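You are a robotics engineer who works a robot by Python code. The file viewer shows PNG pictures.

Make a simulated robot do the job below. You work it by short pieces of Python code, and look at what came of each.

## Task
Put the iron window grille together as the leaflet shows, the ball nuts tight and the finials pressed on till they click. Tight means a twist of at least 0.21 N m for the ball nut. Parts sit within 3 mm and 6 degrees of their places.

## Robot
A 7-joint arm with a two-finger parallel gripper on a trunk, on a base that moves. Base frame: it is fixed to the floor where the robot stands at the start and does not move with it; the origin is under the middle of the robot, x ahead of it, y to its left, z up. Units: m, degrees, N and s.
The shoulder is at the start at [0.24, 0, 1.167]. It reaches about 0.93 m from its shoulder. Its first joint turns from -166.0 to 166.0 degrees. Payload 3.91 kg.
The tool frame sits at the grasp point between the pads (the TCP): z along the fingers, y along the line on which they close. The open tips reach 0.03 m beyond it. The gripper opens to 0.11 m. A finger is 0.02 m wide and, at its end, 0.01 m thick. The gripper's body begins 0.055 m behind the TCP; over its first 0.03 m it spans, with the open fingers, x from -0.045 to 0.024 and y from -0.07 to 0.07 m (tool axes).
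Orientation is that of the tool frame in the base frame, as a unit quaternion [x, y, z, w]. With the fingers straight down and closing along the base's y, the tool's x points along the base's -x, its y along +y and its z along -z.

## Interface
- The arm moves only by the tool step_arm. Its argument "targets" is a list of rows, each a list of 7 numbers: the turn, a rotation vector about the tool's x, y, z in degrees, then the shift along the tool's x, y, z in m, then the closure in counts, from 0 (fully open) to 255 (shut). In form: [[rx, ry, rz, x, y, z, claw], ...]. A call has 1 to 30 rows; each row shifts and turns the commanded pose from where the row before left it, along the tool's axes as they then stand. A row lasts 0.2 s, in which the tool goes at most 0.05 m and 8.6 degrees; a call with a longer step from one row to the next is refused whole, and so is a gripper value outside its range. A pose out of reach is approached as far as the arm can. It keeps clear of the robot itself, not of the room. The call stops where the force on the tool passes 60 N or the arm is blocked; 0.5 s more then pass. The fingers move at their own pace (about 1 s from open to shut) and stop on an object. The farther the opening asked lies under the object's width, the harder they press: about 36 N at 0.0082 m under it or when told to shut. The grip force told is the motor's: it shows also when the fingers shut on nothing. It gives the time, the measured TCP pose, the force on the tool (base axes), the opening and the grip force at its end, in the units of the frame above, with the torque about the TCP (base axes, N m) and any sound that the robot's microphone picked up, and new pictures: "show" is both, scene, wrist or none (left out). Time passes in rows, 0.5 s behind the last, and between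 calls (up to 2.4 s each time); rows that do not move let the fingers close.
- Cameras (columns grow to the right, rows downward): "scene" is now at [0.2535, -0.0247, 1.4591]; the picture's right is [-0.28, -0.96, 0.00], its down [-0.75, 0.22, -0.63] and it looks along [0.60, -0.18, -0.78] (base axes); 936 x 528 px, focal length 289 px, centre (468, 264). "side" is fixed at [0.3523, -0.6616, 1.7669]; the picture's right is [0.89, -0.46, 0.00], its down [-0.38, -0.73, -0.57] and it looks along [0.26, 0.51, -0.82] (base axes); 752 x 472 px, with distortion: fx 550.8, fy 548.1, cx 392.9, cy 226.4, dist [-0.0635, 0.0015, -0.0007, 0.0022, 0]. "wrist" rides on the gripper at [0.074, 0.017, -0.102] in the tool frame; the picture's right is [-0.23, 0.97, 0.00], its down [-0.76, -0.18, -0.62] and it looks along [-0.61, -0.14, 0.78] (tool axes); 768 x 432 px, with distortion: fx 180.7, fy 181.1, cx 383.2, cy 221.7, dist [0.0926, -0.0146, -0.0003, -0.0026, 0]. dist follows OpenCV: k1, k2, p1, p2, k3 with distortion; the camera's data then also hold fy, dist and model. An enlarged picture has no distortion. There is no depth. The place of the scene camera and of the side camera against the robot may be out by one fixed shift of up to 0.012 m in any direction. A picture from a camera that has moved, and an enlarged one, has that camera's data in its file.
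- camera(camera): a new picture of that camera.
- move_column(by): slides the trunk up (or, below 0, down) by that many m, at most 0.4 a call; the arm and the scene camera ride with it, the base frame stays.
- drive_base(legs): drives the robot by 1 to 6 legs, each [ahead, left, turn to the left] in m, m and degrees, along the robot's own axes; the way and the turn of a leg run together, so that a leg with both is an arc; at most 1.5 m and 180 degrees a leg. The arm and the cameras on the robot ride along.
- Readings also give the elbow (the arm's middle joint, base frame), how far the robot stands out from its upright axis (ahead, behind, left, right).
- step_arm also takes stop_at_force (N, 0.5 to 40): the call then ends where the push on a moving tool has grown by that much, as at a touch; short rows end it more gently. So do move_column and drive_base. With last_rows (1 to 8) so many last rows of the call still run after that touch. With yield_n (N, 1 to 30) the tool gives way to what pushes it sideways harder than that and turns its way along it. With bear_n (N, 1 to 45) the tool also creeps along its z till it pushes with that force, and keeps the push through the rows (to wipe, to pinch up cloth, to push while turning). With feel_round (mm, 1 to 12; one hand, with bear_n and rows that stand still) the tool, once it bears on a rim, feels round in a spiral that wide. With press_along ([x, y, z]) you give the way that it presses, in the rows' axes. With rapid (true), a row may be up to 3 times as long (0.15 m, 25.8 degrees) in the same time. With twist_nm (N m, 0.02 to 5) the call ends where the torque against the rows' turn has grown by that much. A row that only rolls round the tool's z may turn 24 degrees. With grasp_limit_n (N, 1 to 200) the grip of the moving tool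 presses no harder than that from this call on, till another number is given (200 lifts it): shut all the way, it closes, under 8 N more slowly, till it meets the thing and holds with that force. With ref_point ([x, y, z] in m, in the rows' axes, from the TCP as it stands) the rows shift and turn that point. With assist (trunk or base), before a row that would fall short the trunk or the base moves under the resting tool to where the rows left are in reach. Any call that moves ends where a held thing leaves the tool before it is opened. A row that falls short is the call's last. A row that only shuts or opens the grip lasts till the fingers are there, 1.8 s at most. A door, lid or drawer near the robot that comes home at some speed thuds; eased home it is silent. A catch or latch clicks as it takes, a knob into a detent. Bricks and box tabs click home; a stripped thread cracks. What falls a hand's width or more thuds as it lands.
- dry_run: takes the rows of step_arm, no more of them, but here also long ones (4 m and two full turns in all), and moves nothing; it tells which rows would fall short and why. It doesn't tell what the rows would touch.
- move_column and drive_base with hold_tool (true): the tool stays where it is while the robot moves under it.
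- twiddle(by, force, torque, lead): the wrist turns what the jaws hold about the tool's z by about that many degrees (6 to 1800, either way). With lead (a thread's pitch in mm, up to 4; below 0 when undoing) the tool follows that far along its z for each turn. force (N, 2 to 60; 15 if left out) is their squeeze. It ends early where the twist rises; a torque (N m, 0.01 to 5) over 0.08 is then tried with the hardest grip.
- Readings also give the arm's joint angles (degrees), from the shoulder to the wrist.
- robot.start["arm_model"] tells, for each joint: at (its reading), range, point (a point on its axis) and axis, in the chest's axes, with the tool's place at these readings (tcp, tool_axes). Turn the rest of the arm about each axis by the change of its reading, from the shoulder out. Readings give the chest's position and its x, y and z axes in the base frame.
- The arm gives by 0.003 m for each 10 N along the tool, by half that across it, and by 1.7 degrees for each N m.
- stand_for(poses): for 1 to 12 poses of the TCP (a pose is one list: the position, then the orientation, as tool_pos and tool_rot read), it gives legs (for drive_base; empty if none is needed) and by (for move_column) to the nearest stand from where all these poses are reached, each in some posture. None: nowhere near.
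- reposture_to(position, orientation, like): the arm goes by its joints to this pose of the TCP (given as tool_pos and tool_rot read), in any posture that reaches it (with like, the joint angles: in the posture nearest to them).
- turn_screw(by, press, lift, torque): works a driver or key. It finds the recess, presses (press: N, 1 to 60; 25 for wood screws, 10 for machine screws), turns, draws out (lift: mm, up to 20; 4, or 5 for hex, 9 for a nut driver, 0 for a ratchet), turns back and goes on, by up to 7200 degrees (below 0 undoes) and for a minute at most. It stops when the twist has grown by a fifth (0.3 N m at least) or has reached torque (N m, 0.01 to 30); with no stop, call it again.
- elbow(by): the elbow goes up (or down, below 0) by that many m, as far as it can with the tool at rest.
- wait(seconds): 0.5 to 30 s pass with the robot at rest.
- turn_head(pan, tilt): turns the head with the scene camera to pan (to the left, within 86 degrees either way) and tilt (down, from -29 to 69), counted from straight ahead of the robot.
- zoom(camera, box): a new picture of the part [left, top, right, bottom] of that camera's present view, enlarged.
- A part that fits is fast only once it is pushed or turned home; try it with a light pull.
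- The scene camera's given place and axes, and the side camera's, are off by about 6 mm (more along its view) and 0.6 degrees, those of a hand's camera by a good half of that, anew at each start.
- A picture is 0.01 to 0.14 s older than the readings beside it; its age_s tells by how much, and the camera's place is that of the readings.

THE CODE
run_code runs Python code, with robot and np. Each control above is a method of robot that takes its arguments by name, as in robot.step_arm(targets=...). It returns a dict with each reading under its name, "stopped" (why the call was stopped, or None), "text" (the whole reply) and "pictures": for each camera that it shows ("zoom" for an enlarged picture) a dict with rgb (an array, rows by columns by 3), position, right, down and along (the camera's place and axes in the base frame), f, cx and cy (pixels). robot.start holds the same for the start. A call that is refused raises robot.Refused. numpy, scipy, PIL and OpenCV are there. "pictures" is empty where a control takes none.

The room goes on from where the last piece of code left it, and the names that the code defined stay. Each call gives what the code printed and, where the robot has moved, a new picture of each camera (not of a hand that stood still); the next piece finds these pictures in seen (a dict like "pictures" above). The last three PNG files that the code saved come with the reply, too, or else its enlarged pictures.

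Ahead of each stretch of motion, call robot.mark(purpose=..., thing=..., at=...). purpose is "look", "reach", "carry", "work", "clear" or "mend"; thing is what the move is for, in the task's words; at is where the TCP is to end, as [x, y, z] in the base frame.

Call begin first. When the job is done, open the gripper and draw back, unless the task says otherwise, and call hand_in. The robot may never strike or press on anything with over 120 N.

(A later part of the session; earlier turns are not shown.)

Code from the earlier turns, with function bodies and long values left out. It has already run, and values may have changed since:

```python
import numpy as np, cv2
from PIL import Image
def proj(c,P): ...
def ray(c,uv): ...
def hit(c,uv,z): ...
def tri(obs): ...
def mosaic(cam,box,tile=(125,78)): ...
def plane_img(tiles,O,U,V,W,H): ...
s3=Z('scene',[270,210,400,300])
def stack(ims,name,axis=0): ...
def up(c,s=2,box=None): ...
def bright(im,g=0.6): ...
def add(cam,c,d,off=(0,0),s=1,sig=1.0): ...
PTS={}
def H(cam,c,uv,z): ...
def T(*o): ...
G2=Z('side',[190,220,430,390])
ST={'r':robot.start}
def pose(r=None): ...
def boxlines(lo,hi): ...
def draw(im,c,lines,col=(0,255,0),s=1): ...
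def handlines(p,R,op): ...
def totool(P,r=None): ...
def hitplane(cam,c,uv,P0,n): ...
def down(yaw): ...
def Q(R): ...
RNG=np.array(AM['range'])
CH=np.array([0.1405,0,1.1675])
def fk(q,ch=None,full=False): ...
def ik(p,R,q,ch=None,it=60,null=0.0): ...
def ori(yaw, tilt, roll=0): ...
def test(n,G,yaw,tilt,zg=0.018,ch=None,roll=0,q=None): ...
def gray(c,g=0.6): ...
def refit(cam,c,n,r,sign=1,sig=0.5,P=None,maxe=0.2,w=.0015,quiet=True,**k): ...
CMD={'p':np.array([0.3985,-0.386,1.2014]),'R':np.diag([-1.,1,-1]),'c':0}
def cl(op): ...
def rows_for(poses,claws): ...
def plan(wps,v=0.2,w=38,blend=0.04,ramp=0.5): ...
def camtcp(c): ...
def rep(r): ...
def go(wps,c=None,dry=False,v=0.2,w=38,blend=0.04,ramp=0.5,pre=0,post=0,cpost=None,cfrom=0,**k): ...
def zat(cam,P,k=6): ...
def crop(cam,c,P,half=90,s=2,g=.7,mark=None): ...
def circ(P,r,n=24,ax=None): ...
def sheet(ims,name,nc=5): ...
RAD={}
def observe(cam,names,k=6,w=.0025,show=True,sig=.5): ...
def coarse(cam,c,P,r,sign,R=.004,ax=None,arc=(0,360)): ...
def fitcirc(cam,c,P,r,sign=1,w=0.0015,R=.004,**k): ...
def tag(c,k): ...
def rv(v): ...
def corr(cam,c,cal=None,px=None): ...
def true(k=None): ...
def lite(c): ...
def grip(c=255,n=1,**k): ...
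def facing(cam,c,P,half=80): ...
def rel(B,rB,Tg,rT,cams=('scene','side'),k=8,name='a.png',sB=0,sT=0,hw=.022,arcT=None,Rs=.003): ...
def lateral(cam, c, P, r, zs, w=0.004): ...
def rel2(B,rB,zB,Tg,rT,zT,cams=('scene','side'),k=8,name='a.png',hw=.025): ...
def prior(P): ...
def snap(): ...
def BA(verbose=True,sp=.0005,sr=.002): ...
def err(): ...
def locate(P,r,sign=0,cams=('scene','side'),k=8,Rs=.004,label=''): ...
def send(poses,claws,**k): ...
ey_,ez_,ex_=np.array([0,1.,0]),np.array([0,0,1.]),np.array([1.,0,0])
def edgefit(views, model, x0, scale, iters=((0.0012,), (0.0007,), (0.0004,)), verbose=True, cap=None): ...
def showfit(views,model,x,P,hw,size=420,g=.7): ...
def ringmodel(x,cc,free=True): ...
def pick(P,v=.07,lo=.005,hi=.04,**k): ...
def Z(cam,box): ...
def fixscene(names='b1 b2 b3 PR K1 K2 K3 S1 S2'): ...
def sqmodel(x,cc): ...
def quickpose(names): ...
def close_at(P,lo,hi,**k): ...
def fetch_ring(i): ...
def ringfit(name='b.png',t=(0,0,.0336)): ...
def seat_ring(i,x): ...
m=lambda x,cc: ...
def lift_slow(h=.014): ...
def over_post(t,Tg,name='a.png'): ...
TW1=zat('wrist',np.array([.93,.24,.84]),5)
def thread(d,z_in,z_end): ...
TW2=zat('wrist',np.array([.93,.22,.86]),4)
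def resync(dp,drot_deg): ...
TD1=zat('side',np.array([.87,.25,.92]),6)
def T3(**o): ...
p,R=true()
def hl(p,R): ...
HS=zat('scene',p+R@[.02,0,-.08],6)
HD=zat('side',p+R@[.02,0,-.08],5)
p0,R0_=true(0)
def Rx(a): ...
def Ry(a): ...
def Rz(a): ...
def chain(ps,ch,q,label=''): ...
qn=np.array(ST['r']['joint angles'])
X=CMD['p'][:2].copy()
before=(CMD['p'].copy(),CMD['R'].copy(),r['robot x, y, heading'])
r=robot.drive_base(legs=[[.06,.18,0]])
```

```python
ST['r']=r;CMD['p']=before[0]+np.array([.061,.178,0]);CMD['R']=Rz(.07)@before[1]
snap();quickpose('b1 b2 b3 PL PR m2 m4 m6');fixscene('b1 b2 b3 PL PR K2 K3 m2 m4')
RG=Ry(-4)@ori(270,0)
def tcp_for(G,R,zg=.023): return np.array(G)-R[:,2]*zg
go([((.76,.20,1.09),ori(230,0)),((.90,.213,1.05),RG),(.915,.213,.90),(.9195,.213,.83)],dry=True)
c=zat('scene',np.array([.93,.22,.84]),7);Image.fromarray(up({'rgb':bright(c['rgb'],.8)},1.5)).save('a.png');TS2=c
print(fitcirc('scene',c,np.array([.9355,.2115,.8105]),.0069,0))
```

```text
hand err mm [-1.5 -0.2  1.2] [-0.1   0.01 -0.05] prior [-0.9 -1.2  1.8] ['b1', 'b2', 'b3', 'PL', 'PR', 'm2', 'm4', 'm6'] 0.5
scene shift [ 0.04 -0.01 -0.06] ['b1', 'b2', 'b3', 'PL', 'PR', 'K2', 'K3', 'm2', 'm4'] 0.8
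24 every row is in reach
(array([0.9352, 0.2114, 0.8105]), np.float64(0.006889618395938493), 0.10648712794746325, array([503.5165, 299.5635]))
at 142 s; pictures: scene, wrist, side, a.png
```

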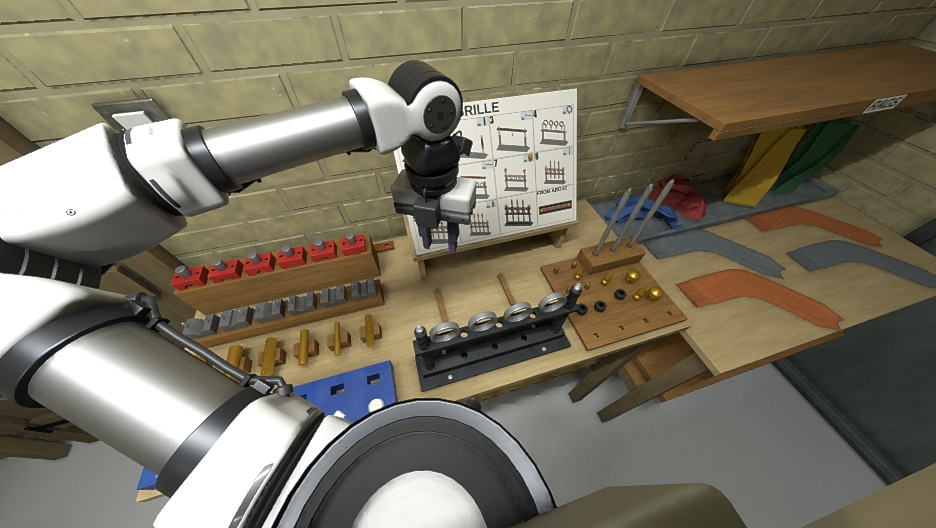

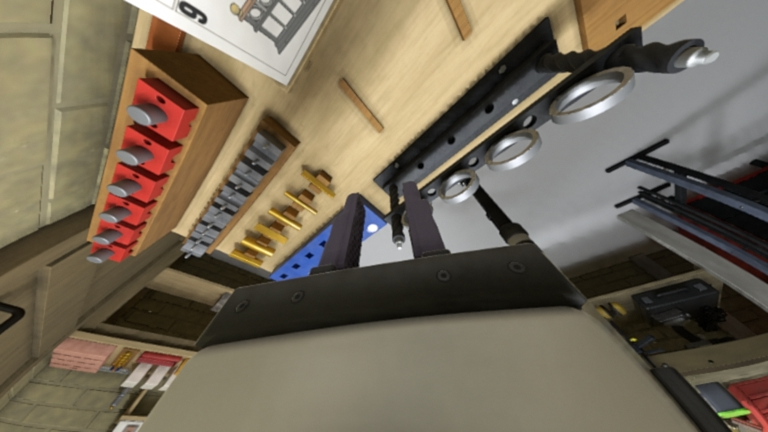

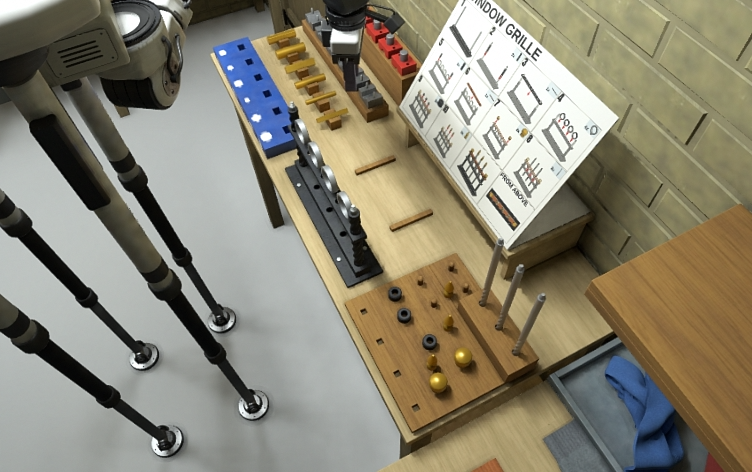

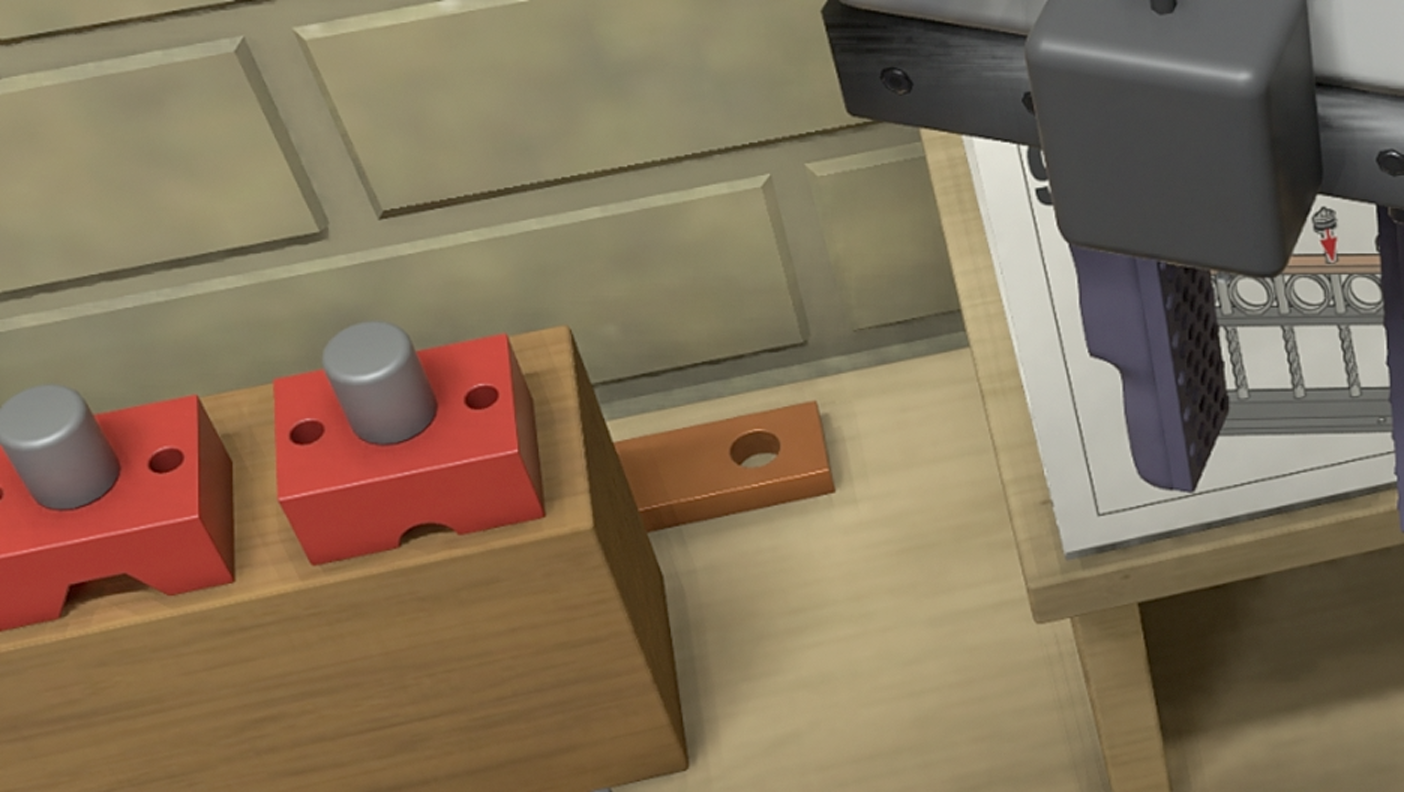

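```python
resync([-.001,-.0005,.001],[-.1,0,0])
r=go([((.76,.205,1.09),ori(235,0)),((.895,.213,1.05),RG),(.912,.213,.95)],c=cl(.066),blend=[.05,.04],v=[.18,.15,.1],w=40);assert not r['stopped']
PTS['T0']=np.array([.9353,.2114,.8105]);RAD['T0']=(.0069,0)
snap();p,R=true();print(err())
TW3=Z('wrist',[230,0,540,260]);TW4=zat('wrist',PTS['T0'],5)
Image.fromarray(up({'rgb':bright(TW3['rgb'],.8)},1.8)).save('a.png');Image.fromarray(up({'rgb':bright(TW4['rgb'],.8)},1.8)).save('b.png')
print(fitcirc('wrist',TW4,PTS['T0'],.0069,0))
```

```text
t 147.2 stop None | pos [0.9119 0.2152 0.9516] -cmd mm [-0.1  2.2  1.6] rot [-0.25  0.03  0.07] F [-0.3, -0.1, 0.7] M [-0.01, -0.04, -0.01] op 0.0656 0.2 q [-42.6, 98.1, 101.4, 79.8, 81.9, 77.0, -125.9] chest [0.2005, 0.1786, 1.165]
   > joints allow a turn about the tool's z of: [290.0, -60.0]
[0.0016 0.0008 0.0005]
(array([0.9351, 0.2115, 0.8105]), np.float64(0.007171743330566284), 0.0604467707686947, array([383.9387, 212.414 ]))
at 147 s; pictures: scene, wrist, side, a.png, b.png
```

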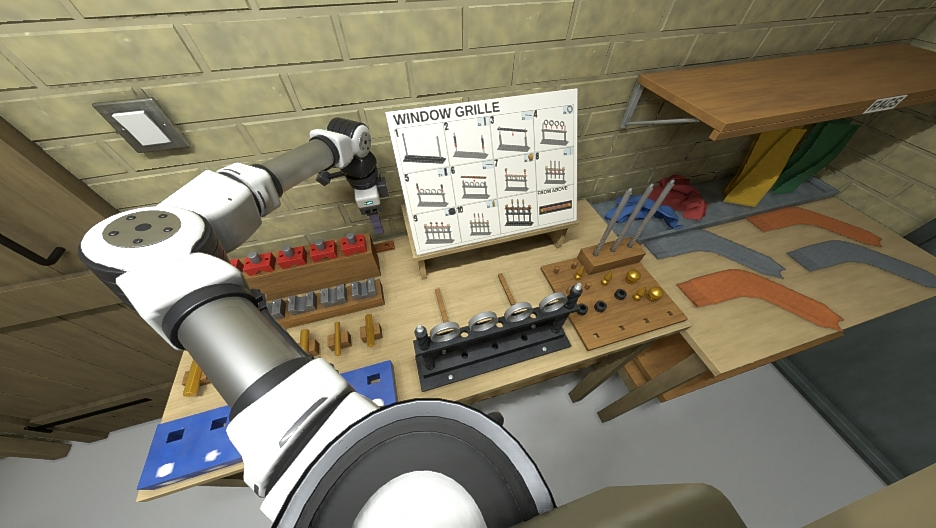

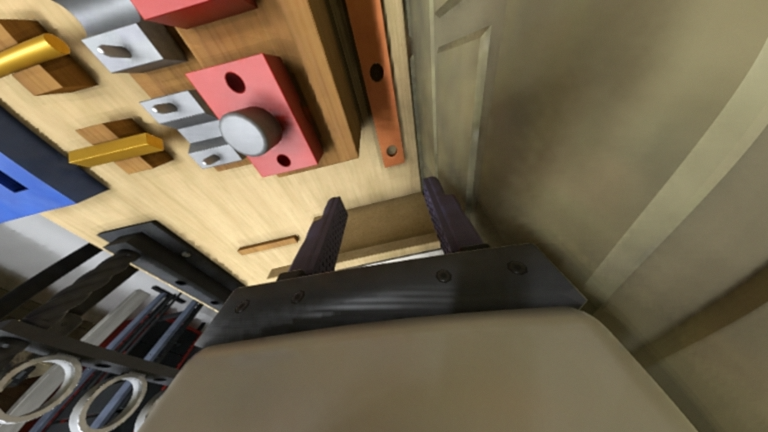

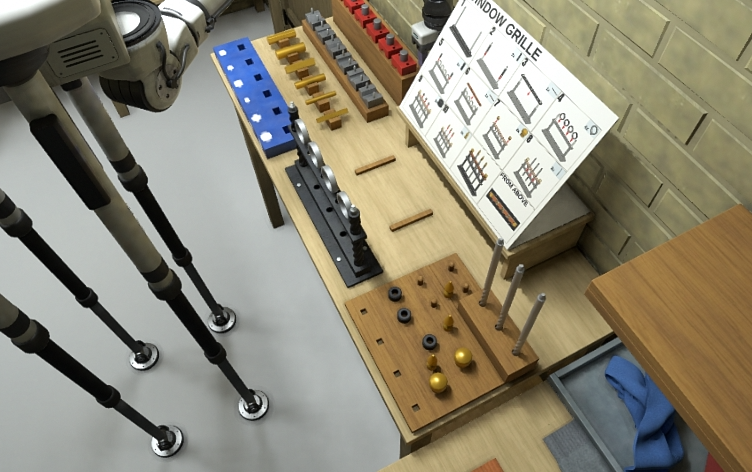

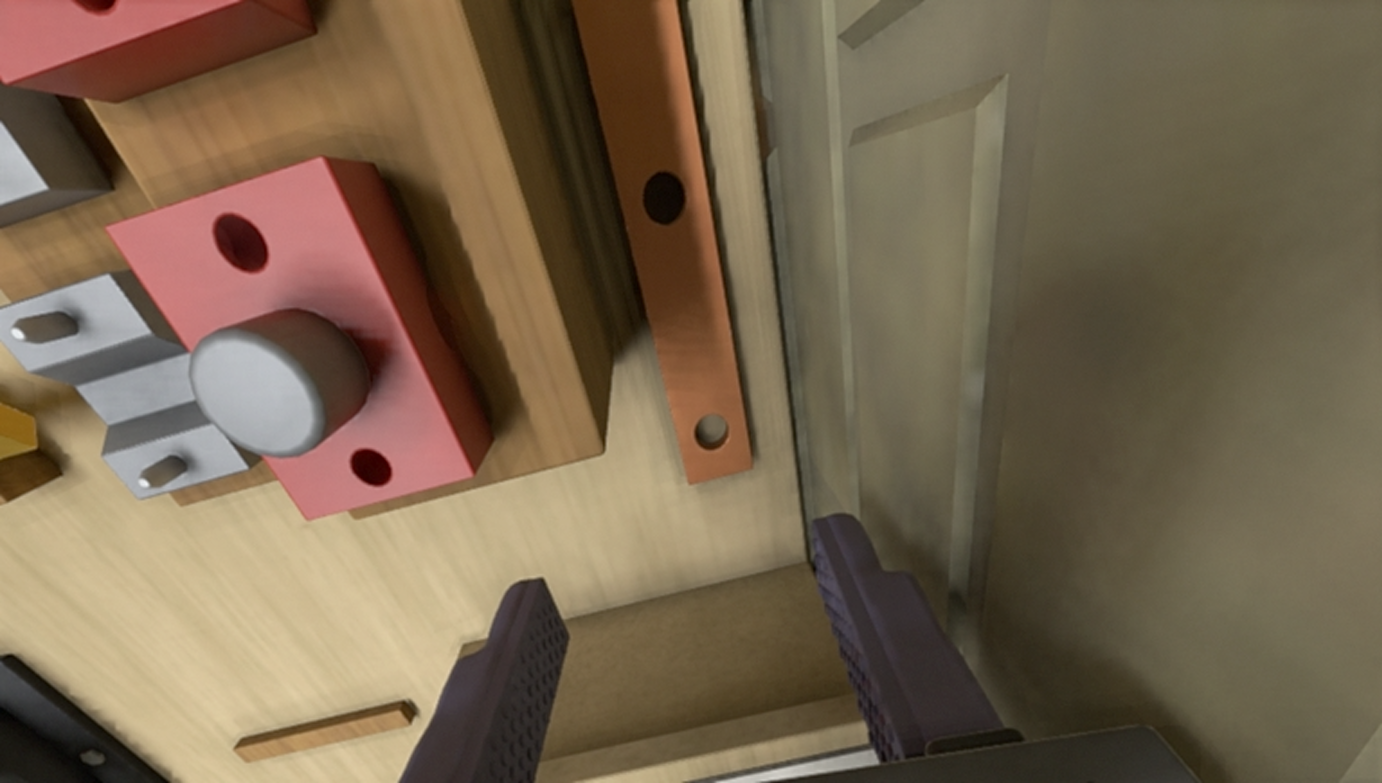

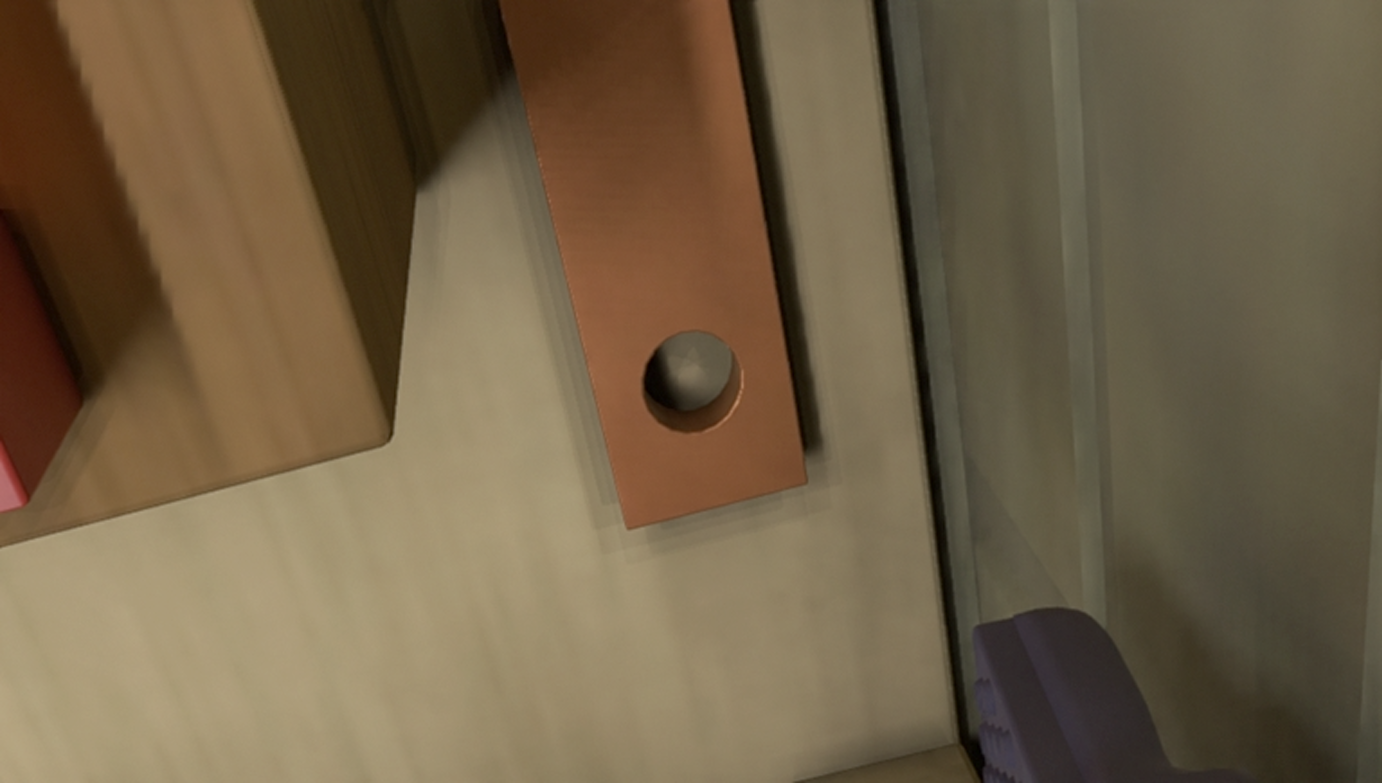

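```python
def T3(**o):
    S={'t2':('scene',TS2,1.5),'w1':('wrist',TW1,2),'w2':('wrist',TW2,2),'d':('side',TD1,1.5),'s3':('scene',s3,1),'w3':('wrist',TW3,1.8),'w4':('wrist',TW4,1.8)}
    P,e=T(*[(S[k][0],S[k][1],np.array(v)/S[k][2]) for k,v in o.items()]);return P.round(4),e
print('rail far corner',T3(t2=(817,402),w4=(806,483),w1=(599,218)))
print('rail near corner',T3(t2=(829,469),w4=(627,529),w1=(700,194)))
print('hole',T3(t2=(755,449),w4=(693,381),w1=(709,278)))
print('rack back top',T3(t2=(571,326),w4=(391,445),w1=(671,591)))
print('rack back bottom',T3(t2=(663,576),w4=(417,188),w1=(940,342)))
print('bench back at leg',H('wrist',TW4,(958/1.8,744/1.8),.8005),H('wrist',TW4,(873/1.8,0),.8005))
print('rail far part',H('wrist',TW3,(573/1.8,0),.8105),H('wrist',TW3,(678/1.8,0),.8105),H('wrist',TW3,(664/1.8,197/1.8),.8105))
print('brick corner',T3(t2=(239,53),w3=(975,109)),T3(t2=(245,37),w3=(1008,74)))
cc=corr('wrist',TW3)
for z in (.872,.886,.947): print(z,[H('wrist',TW3,np.array(uv)/1.8,z) for uv in [(851,144),(975,109),(1008,74),(853,350),(838,350)]])
for x in (.972,.975,.978): print(x,[hitplane('scene',TS2,np.array(uv)/1.5,np.array([x,0,0]),ex_) for uv in [(305,41),(296,26),(384,211),(381,219),(765,187)]])
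```

```text
rail far corner (array([0.9488, 0.1928, 0.8105]), [0.0005, 0.0002, 0.0006])
rail near corner (array([0.9212, 0.1929, 0.8111]), [0.0005, 0.0001, 0.0005])
hole (array([0.9352, 0.2118, 0.8108]), [0.0004, 0.0002, 0.0004])
rack back top (array([0.903 , 0.2425, 0.9002]), [0.0005, 0.0005, 0.0009])
rack back bottom (array([0.9038, 0.2432, 0.8009]), [0.0008, 0.0003, 0.0005])
bench back at leg [0.9687 0.1359 0.8005] [0.9688 0.2506 0.8005]
rail far part [0.9211 0.3354 0.8105] [0.9494 0.3291 0.8105] [0.9349 0.2882 0.8105]
brick corner (array([0.9647, 0.296 , 0.9564]), [0.0075, 0.0075]) (array([0.9697, 0.2964, 0.9559]), [0.0054, 0.0054])
0.872 [array([0.9775, 0.2882, 0.872 ]), array([1.0062, 0.2878, 0.872 ]), array([1.0132, 0.2922, 0.872 ]), array([0.9757, 0.2438, 0.872 ]), array([0.9715, 0.2448, 0.872 ])]
0.886 [array([0.9734, 0.2884, 0.886 ]), array([0.9999, 0.288 , 0.886 ]), array([1.0063, 0.292 , 0.886 ]), array([0.9717, 0.2474, 0.886 ]), array([0.9678, 0.2484, 0.886 ])]
0.947 [array([0.9554, 0.2892, 0.947 ]), array([0.9722, 0.2889, 0.947 ]), array([0.9763, 0.2915, 0.947 ]), array([0.9543, 0.2632, 0.947 ]), array([0.9519, 0.2638, 0.947 ])]
0.972 [array([0.972 , 0.2895, 0.9476]), array([0.972 , 0.29  , 0.9525]), array([0.972 , 0.2879, 0.8893]), array([0.972 , 0.2894, 0.8868]), array([0.972 , 0.1912, 0.8727])]
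0.975 [array([0.975 , 0.2901, 0.9453]), array([0.975 , 0.2907, 0.9502]), array([0.975 , 0.2885, 0.8867]), array([0.975 , 0.2901, 0.8842]), array([0.975 , 0.1914, 0.87  ])]
0.978 [array([0.978 , 0.2907, 0.943 ]), array([0.978 , 0.2913, 0.948 ]), array([0.978 , 0.2892, 0.8842]), array([0.978 , 0.2907, 0.8817]), array([0.978 , 0.1916, 0.8674])]
at 147 s; pictures: none, as the robot has not moved
```

```python
r=go([(.9135,.2127,.90),(.9155,.2127,.858)],v=.07);assert not r['stopped']
snap();quickpose('T0');e=err()
Gt=np.array([.9184,.2135,.8328])-e
r=go([(Gt[0],Gt[1],.85),Gt],v=.025,ramp=.2,blend=.003,stop_at_force=4)
snap();quickpose('T0');p,R=true();print(p)
c=zat('wrist',PTS['T0'],4);Image.fromarray(up({'rgb':bright(c['rgb'],.6)},1.8)).save('a.png')
c=zat('scene',np.array([.92,.22,.86]),7);Image.fromarray(up({'rgb':bright(c['rgb'],.7)},1.5)).save('b.png')
```

```text
t 149.4 stop None | pos [0.9129 0.2148 0.858 ] -cmd mm [-2.6  2.1  0. ] rot [-0.32  0.11 -0.01] F [-0.8, 0.8, 0.3] M [-0.02, -0.01, -0.01] op 0.0656 0.1 q [-40.9, 90.0, 106.0, 76.7, 88.3, 71.1, -126.0] chest [0.2005, 0.1784, 1.1649]
   > joints allow a turn about the tool's z of: [290.0, -60.0]
hand err mm [ 0.1  1.1 -0.6] [-0.36  0.13 -0.02] prior [-0.6  0.3 -0.3] ['T0'] 0.3
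t 151.2 stop None | pos [0.9165 0.2136 0.8335] -cmd mm [-1.8  1.2  0.1] rot [-0.32  0.11 -0.01] F [1.0, -0.2, -0.2] M [0.03, -0.02, -0.03] op 0.0656 0.1 q [-39.7, 87.9, 107.2, 74.4, 89.5, 69.5, -125.3] chest [0.2005, 0.1784, 1.1649]
   > joints allow a turn about the tool's z of: [290.0, -40.0]
hand err mm [ 0.6  0.6 -0.5] [-0.33  0.09 -0.04] prior [ 0.3  0.4 -0.4] ['T0'] 0.1
[0.9188 0.2131 0.8329]
at 151 s; pictures: scene, wrist, side, a.png, b.png
```

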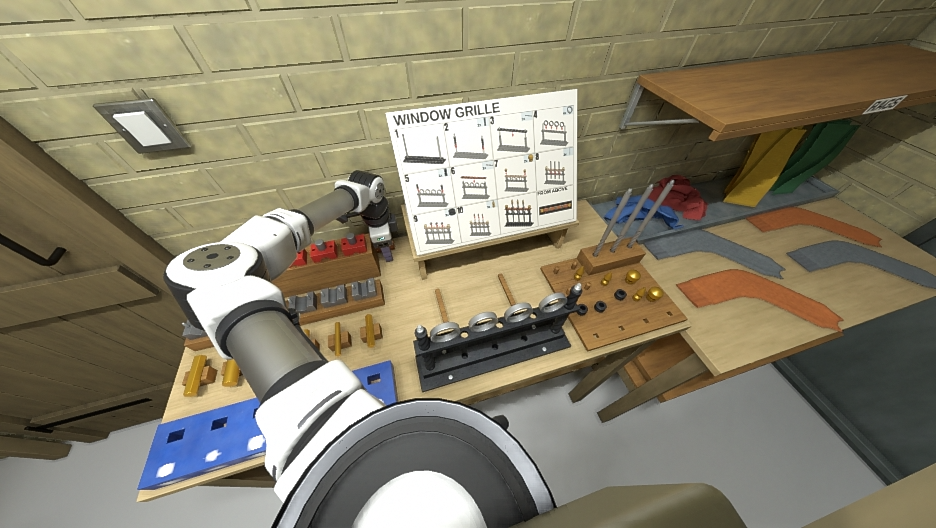

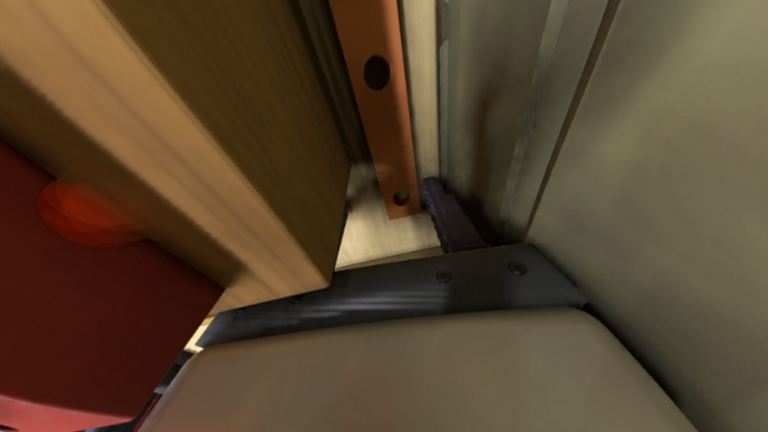

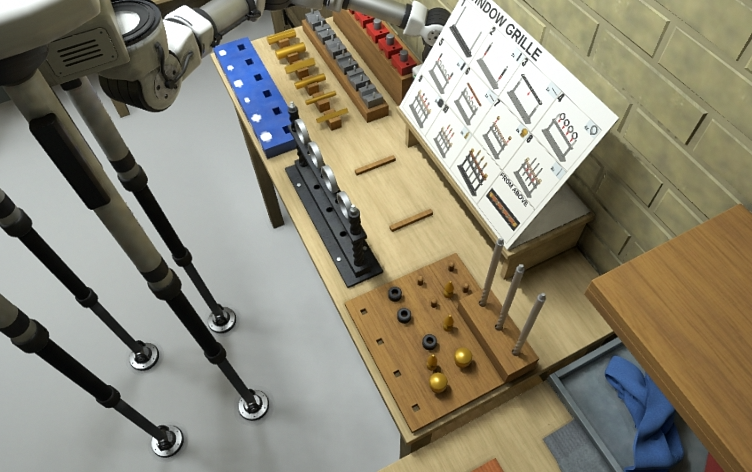

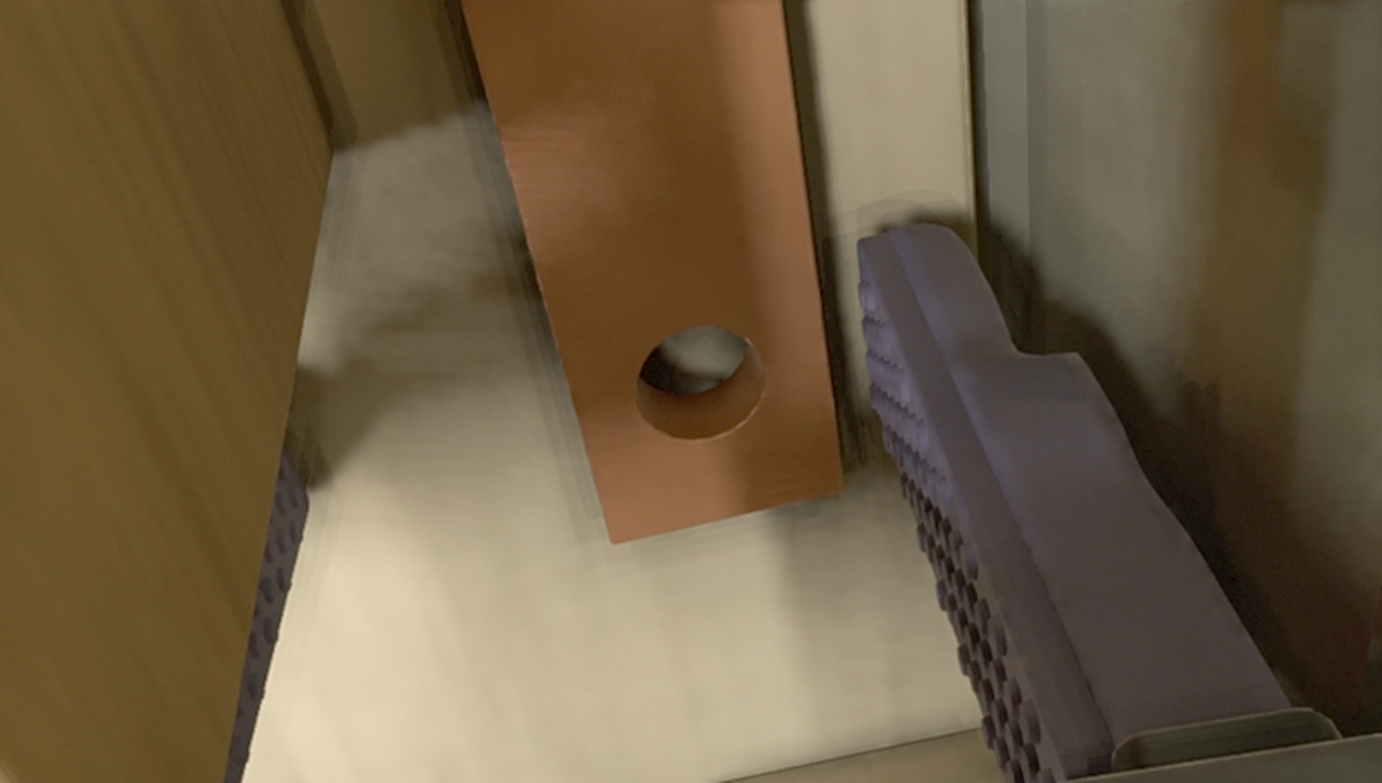

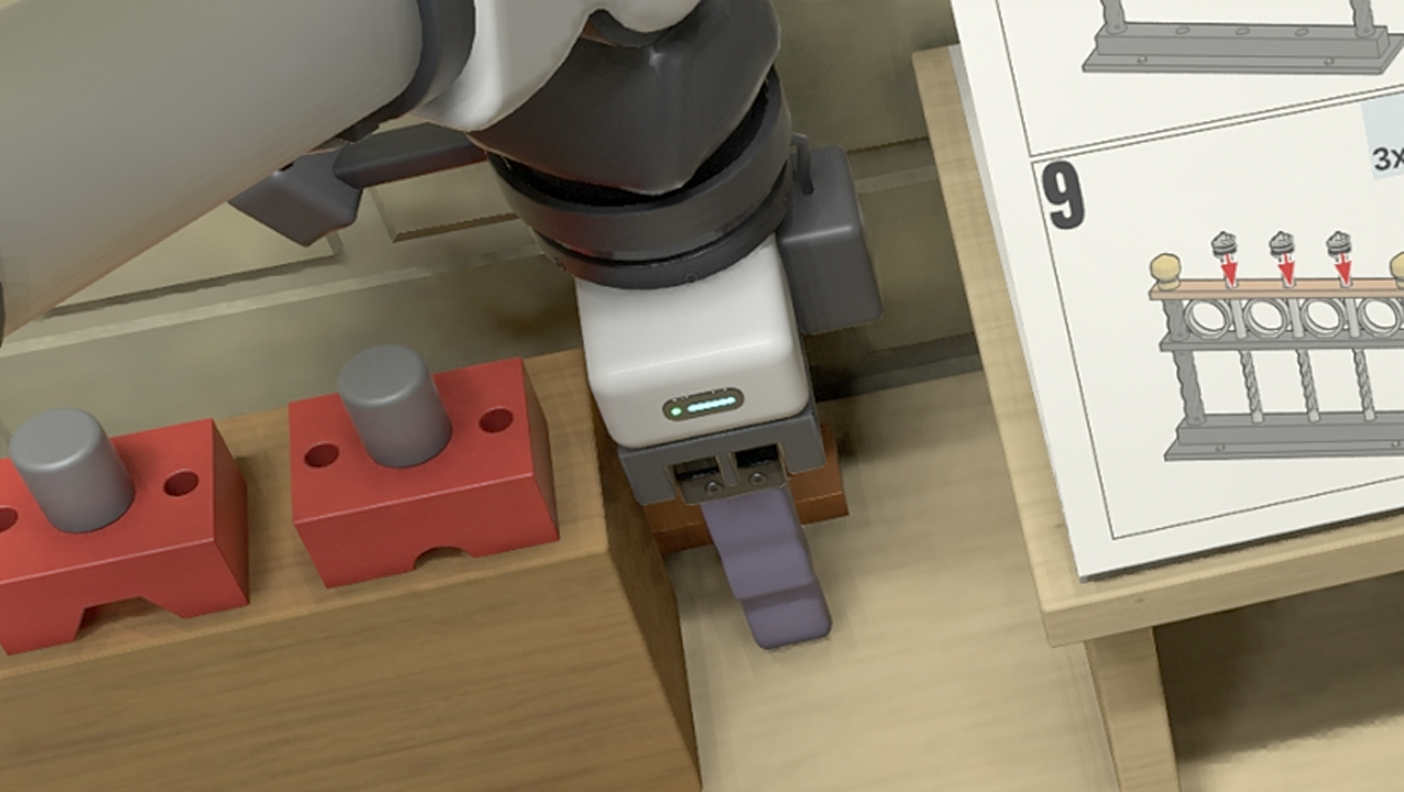

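```python
r=send([(CMD['p'],CMD['R'])]*3,[cl(.054),cl(.044),cl(.034)])
r=go([CMD['p']+[0,.002,-.0022]],v=.006,ramp=.2,stop_at_force=3)
snap();p,R=true();print(p)
c=zat('wrist',np.array([.922,.24,.81]),3);Image.fromarray(up({'rgb':bright(c['rgb'],.6)},1.8)).save('a.png')
c=zat('scene',np.array([.92,.22,.82]),10);Image.fromarray(up({'rgb':bright(c['rgb'],.7)},1.2)).save('b.png')
```

```text
t 152.3 stop None | pos [0.9173 0.2144 0.835 ] -cmd mm [-1.   2.   1.6] rot [-0.4  -0.13 -0.1 ] F [1.5, -0.5, 1.0] M [0.02, -0.05, 0.02] op 0.0343 0.2 q [-39.7, 87.9, 107.2, 74.3, 89.5, 69.4, -125.3] chest [0.2005, 0.1784, 1.1649]
   > mean force: [0.62, 0.01, 0.16]
   > joints allow a turn about the tool's z of: [290.0, -40.0]
t 153.6 stop None | pos [0.9164 0.2162 0.8314] -cmd mm [-1.9  1.8  0.2] rot [-0.4  -0.13 -0.1 ] F [0.1, -0.1, 2.0] M [0.04, 0.04, 0.02] op 0.0343 0.8 q [-39.9, 87.7, 107.3, 74.2, 89.5, 69.3, -125.0] chest [0.2004, 0.1783, 1.1649]
   > joints allow a turn about the tool's z of: [290.0, -40.0]
[0.9185 0.2151 0.8306]
at 154 s; pictures: scene, wrist, side, a.png, b.png
```

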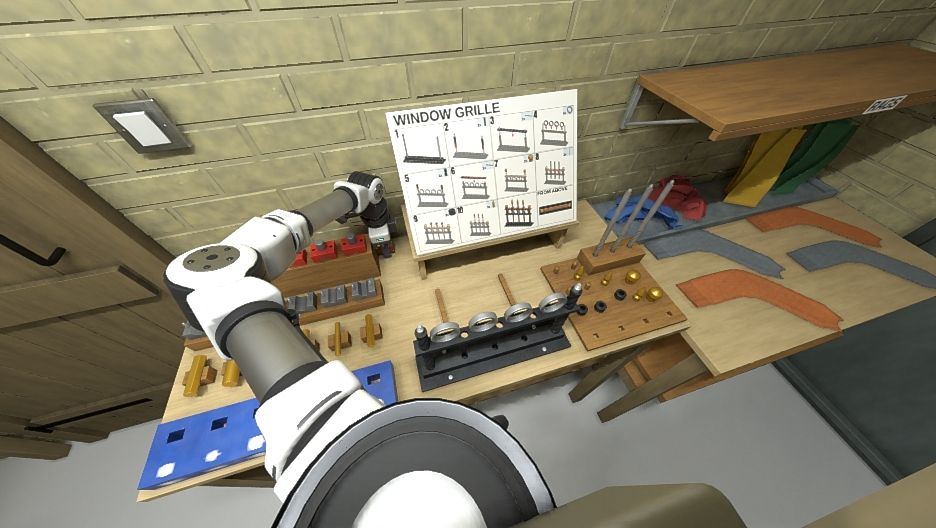

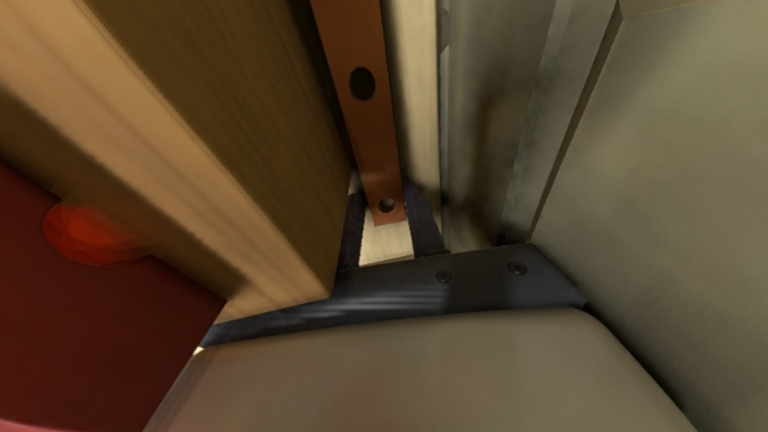

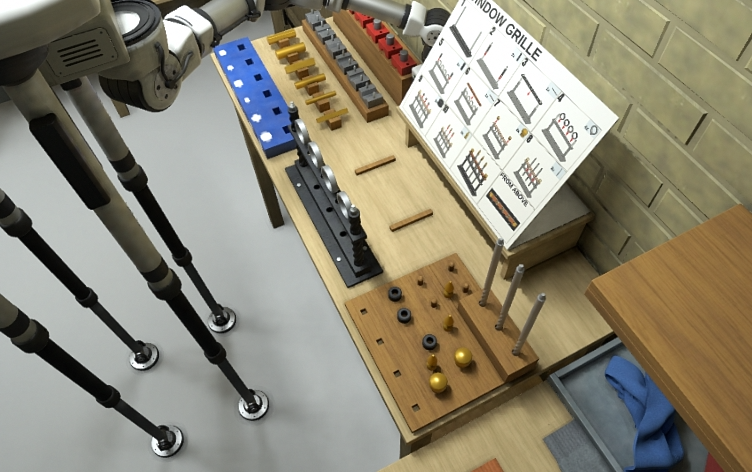

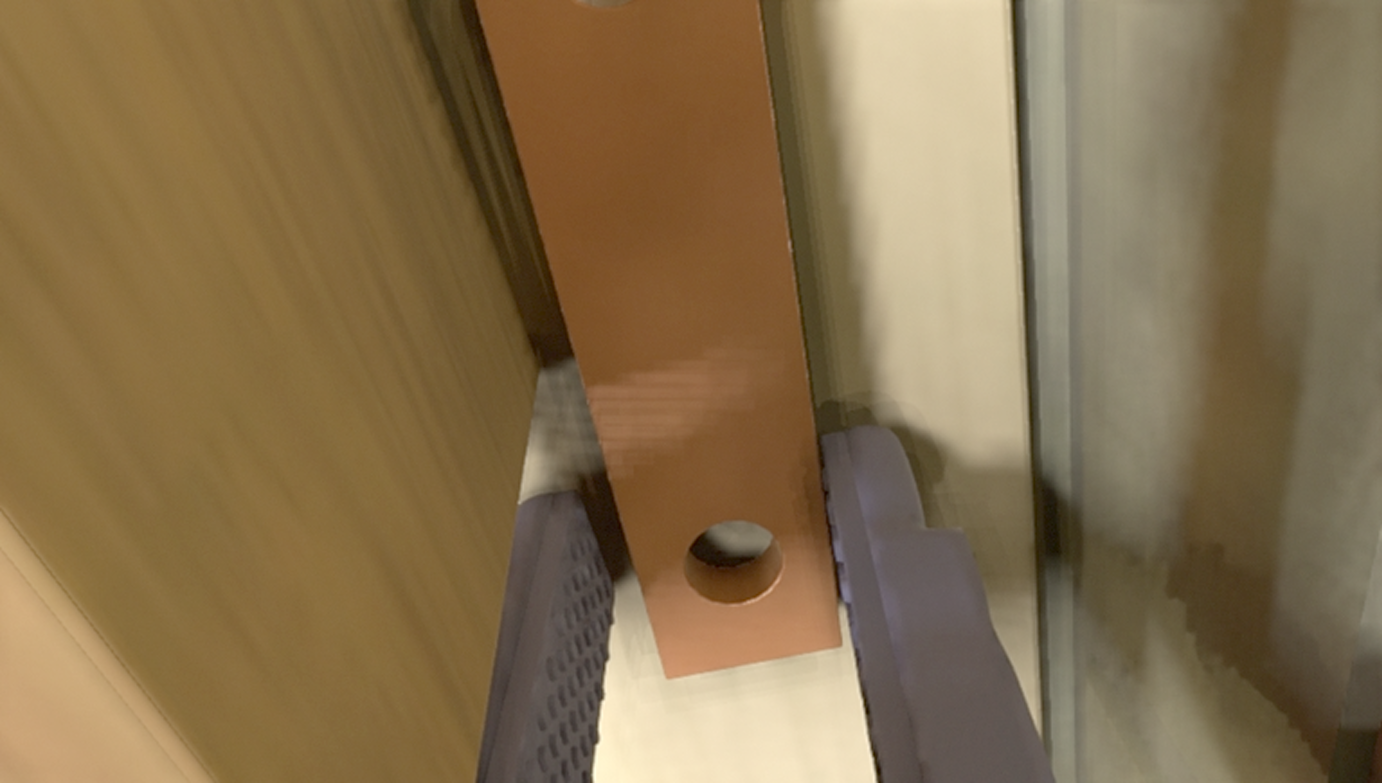

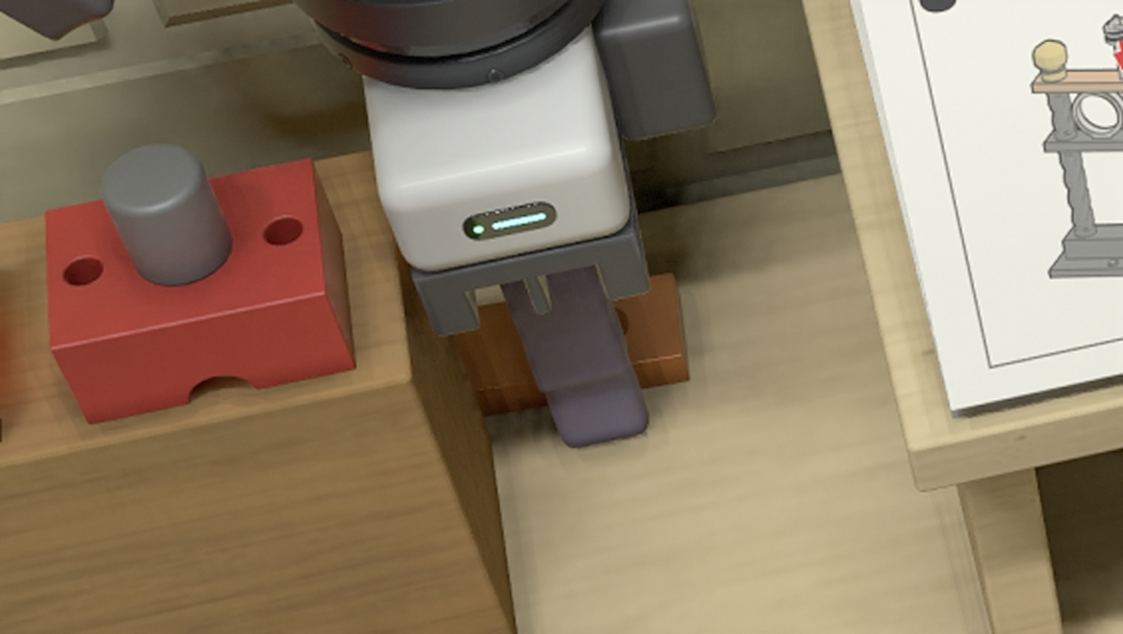

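```python
R1_=Rz(-1)@CMD['R']
r=send([(CMD['p']+[0,-.0005,0],R1_)]+[(CMD['p']+[0,-.0005,0],R1_)]*3,[cl(.034),255,255,255])
assert .024<r['opening']<.031
robot.mark(purpose='carry',thing='top rail',at=[.68,-.05,.84])
r=go([CMD['p']+[0,0,.022]],v=.02,ramp=.3,post=4)
snap();p,R=true();print(p)
def railholes(p,R,offs=(-.003,.073),z=.0195):
    out=[]
    for o in offs:
        P=p+R@[o,0,z];c=zat('wrist',P,4);ax=(R[:,0],R[:,1])
        Pf,rf,e,uv=fitcirc('wrist',c,P,.0069,0,ax=ax,R=.005);out.append((R.T@(Pf-p),rf));print('hole in tool',(R.T@(Pf-p)*1000).round(1),'d %.2f'%(rf*2000),round(e,2))
    return out
railholes(p,R)
c=zat('wrist',p+R@[.03,0,.02],2.5);Image.fromarray(up({'rgb':bright(c['rgb'],.6)},1.5)).save('a.png')
c=zat('scene',np.array([.92,.22,.83]),10);Image.fromarray(up({'rgb':bright(c['rgb'],.7)},1.2)).save('b.png')
```

```text
t 154.9 stop None | pos [0.9169 0.2167 0.8326] -cmd mm [-1.4  2.8  1.4] rot [-0.18  0.19 -0.63] F [0.8, 0.8, 2.3] M [0.03, 0.09, -0.31] op 0.0277 35.6 q [-39.7, 87.7, 107.2, 73.8, 89.4, 69.5, -123.2] chest [0.2003, 0.1784, 1.1649]
   > mean force: [0.89, -0.02, 2.88]
   > joints allow a turn about the tool's z of: [290.0, -40.0]
t 157.4 stop None | pos [0.9173 0.2149 0.851 ] -cmd mm [-1.   1.  -2.2] rot [-0.77  0.12 -0.08] F [0.9, 0.5, -3.8] M [-0.19, 0.04, -0.04] op 0.0277 36.1 q [-40.5, 89.3, 106.1, 75.3, 88.2, 70.6, -124.0] chest [0.2008, 0.1785, 1.1648]
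   > mean force: [0.05, 0.96, -4.55]
   > joints allow a turn about the tool's z of: [290.0, -50.0]
[0.9193 0.2146 0.8502]
hole in tool [-2.4 -0.  19.5] d 14.33 0.07
hole in tool [73.5  0.4 19.5] d 13.69 0.06
at 157 s; pictures: scene, wrist, side, a.png, b.png
```

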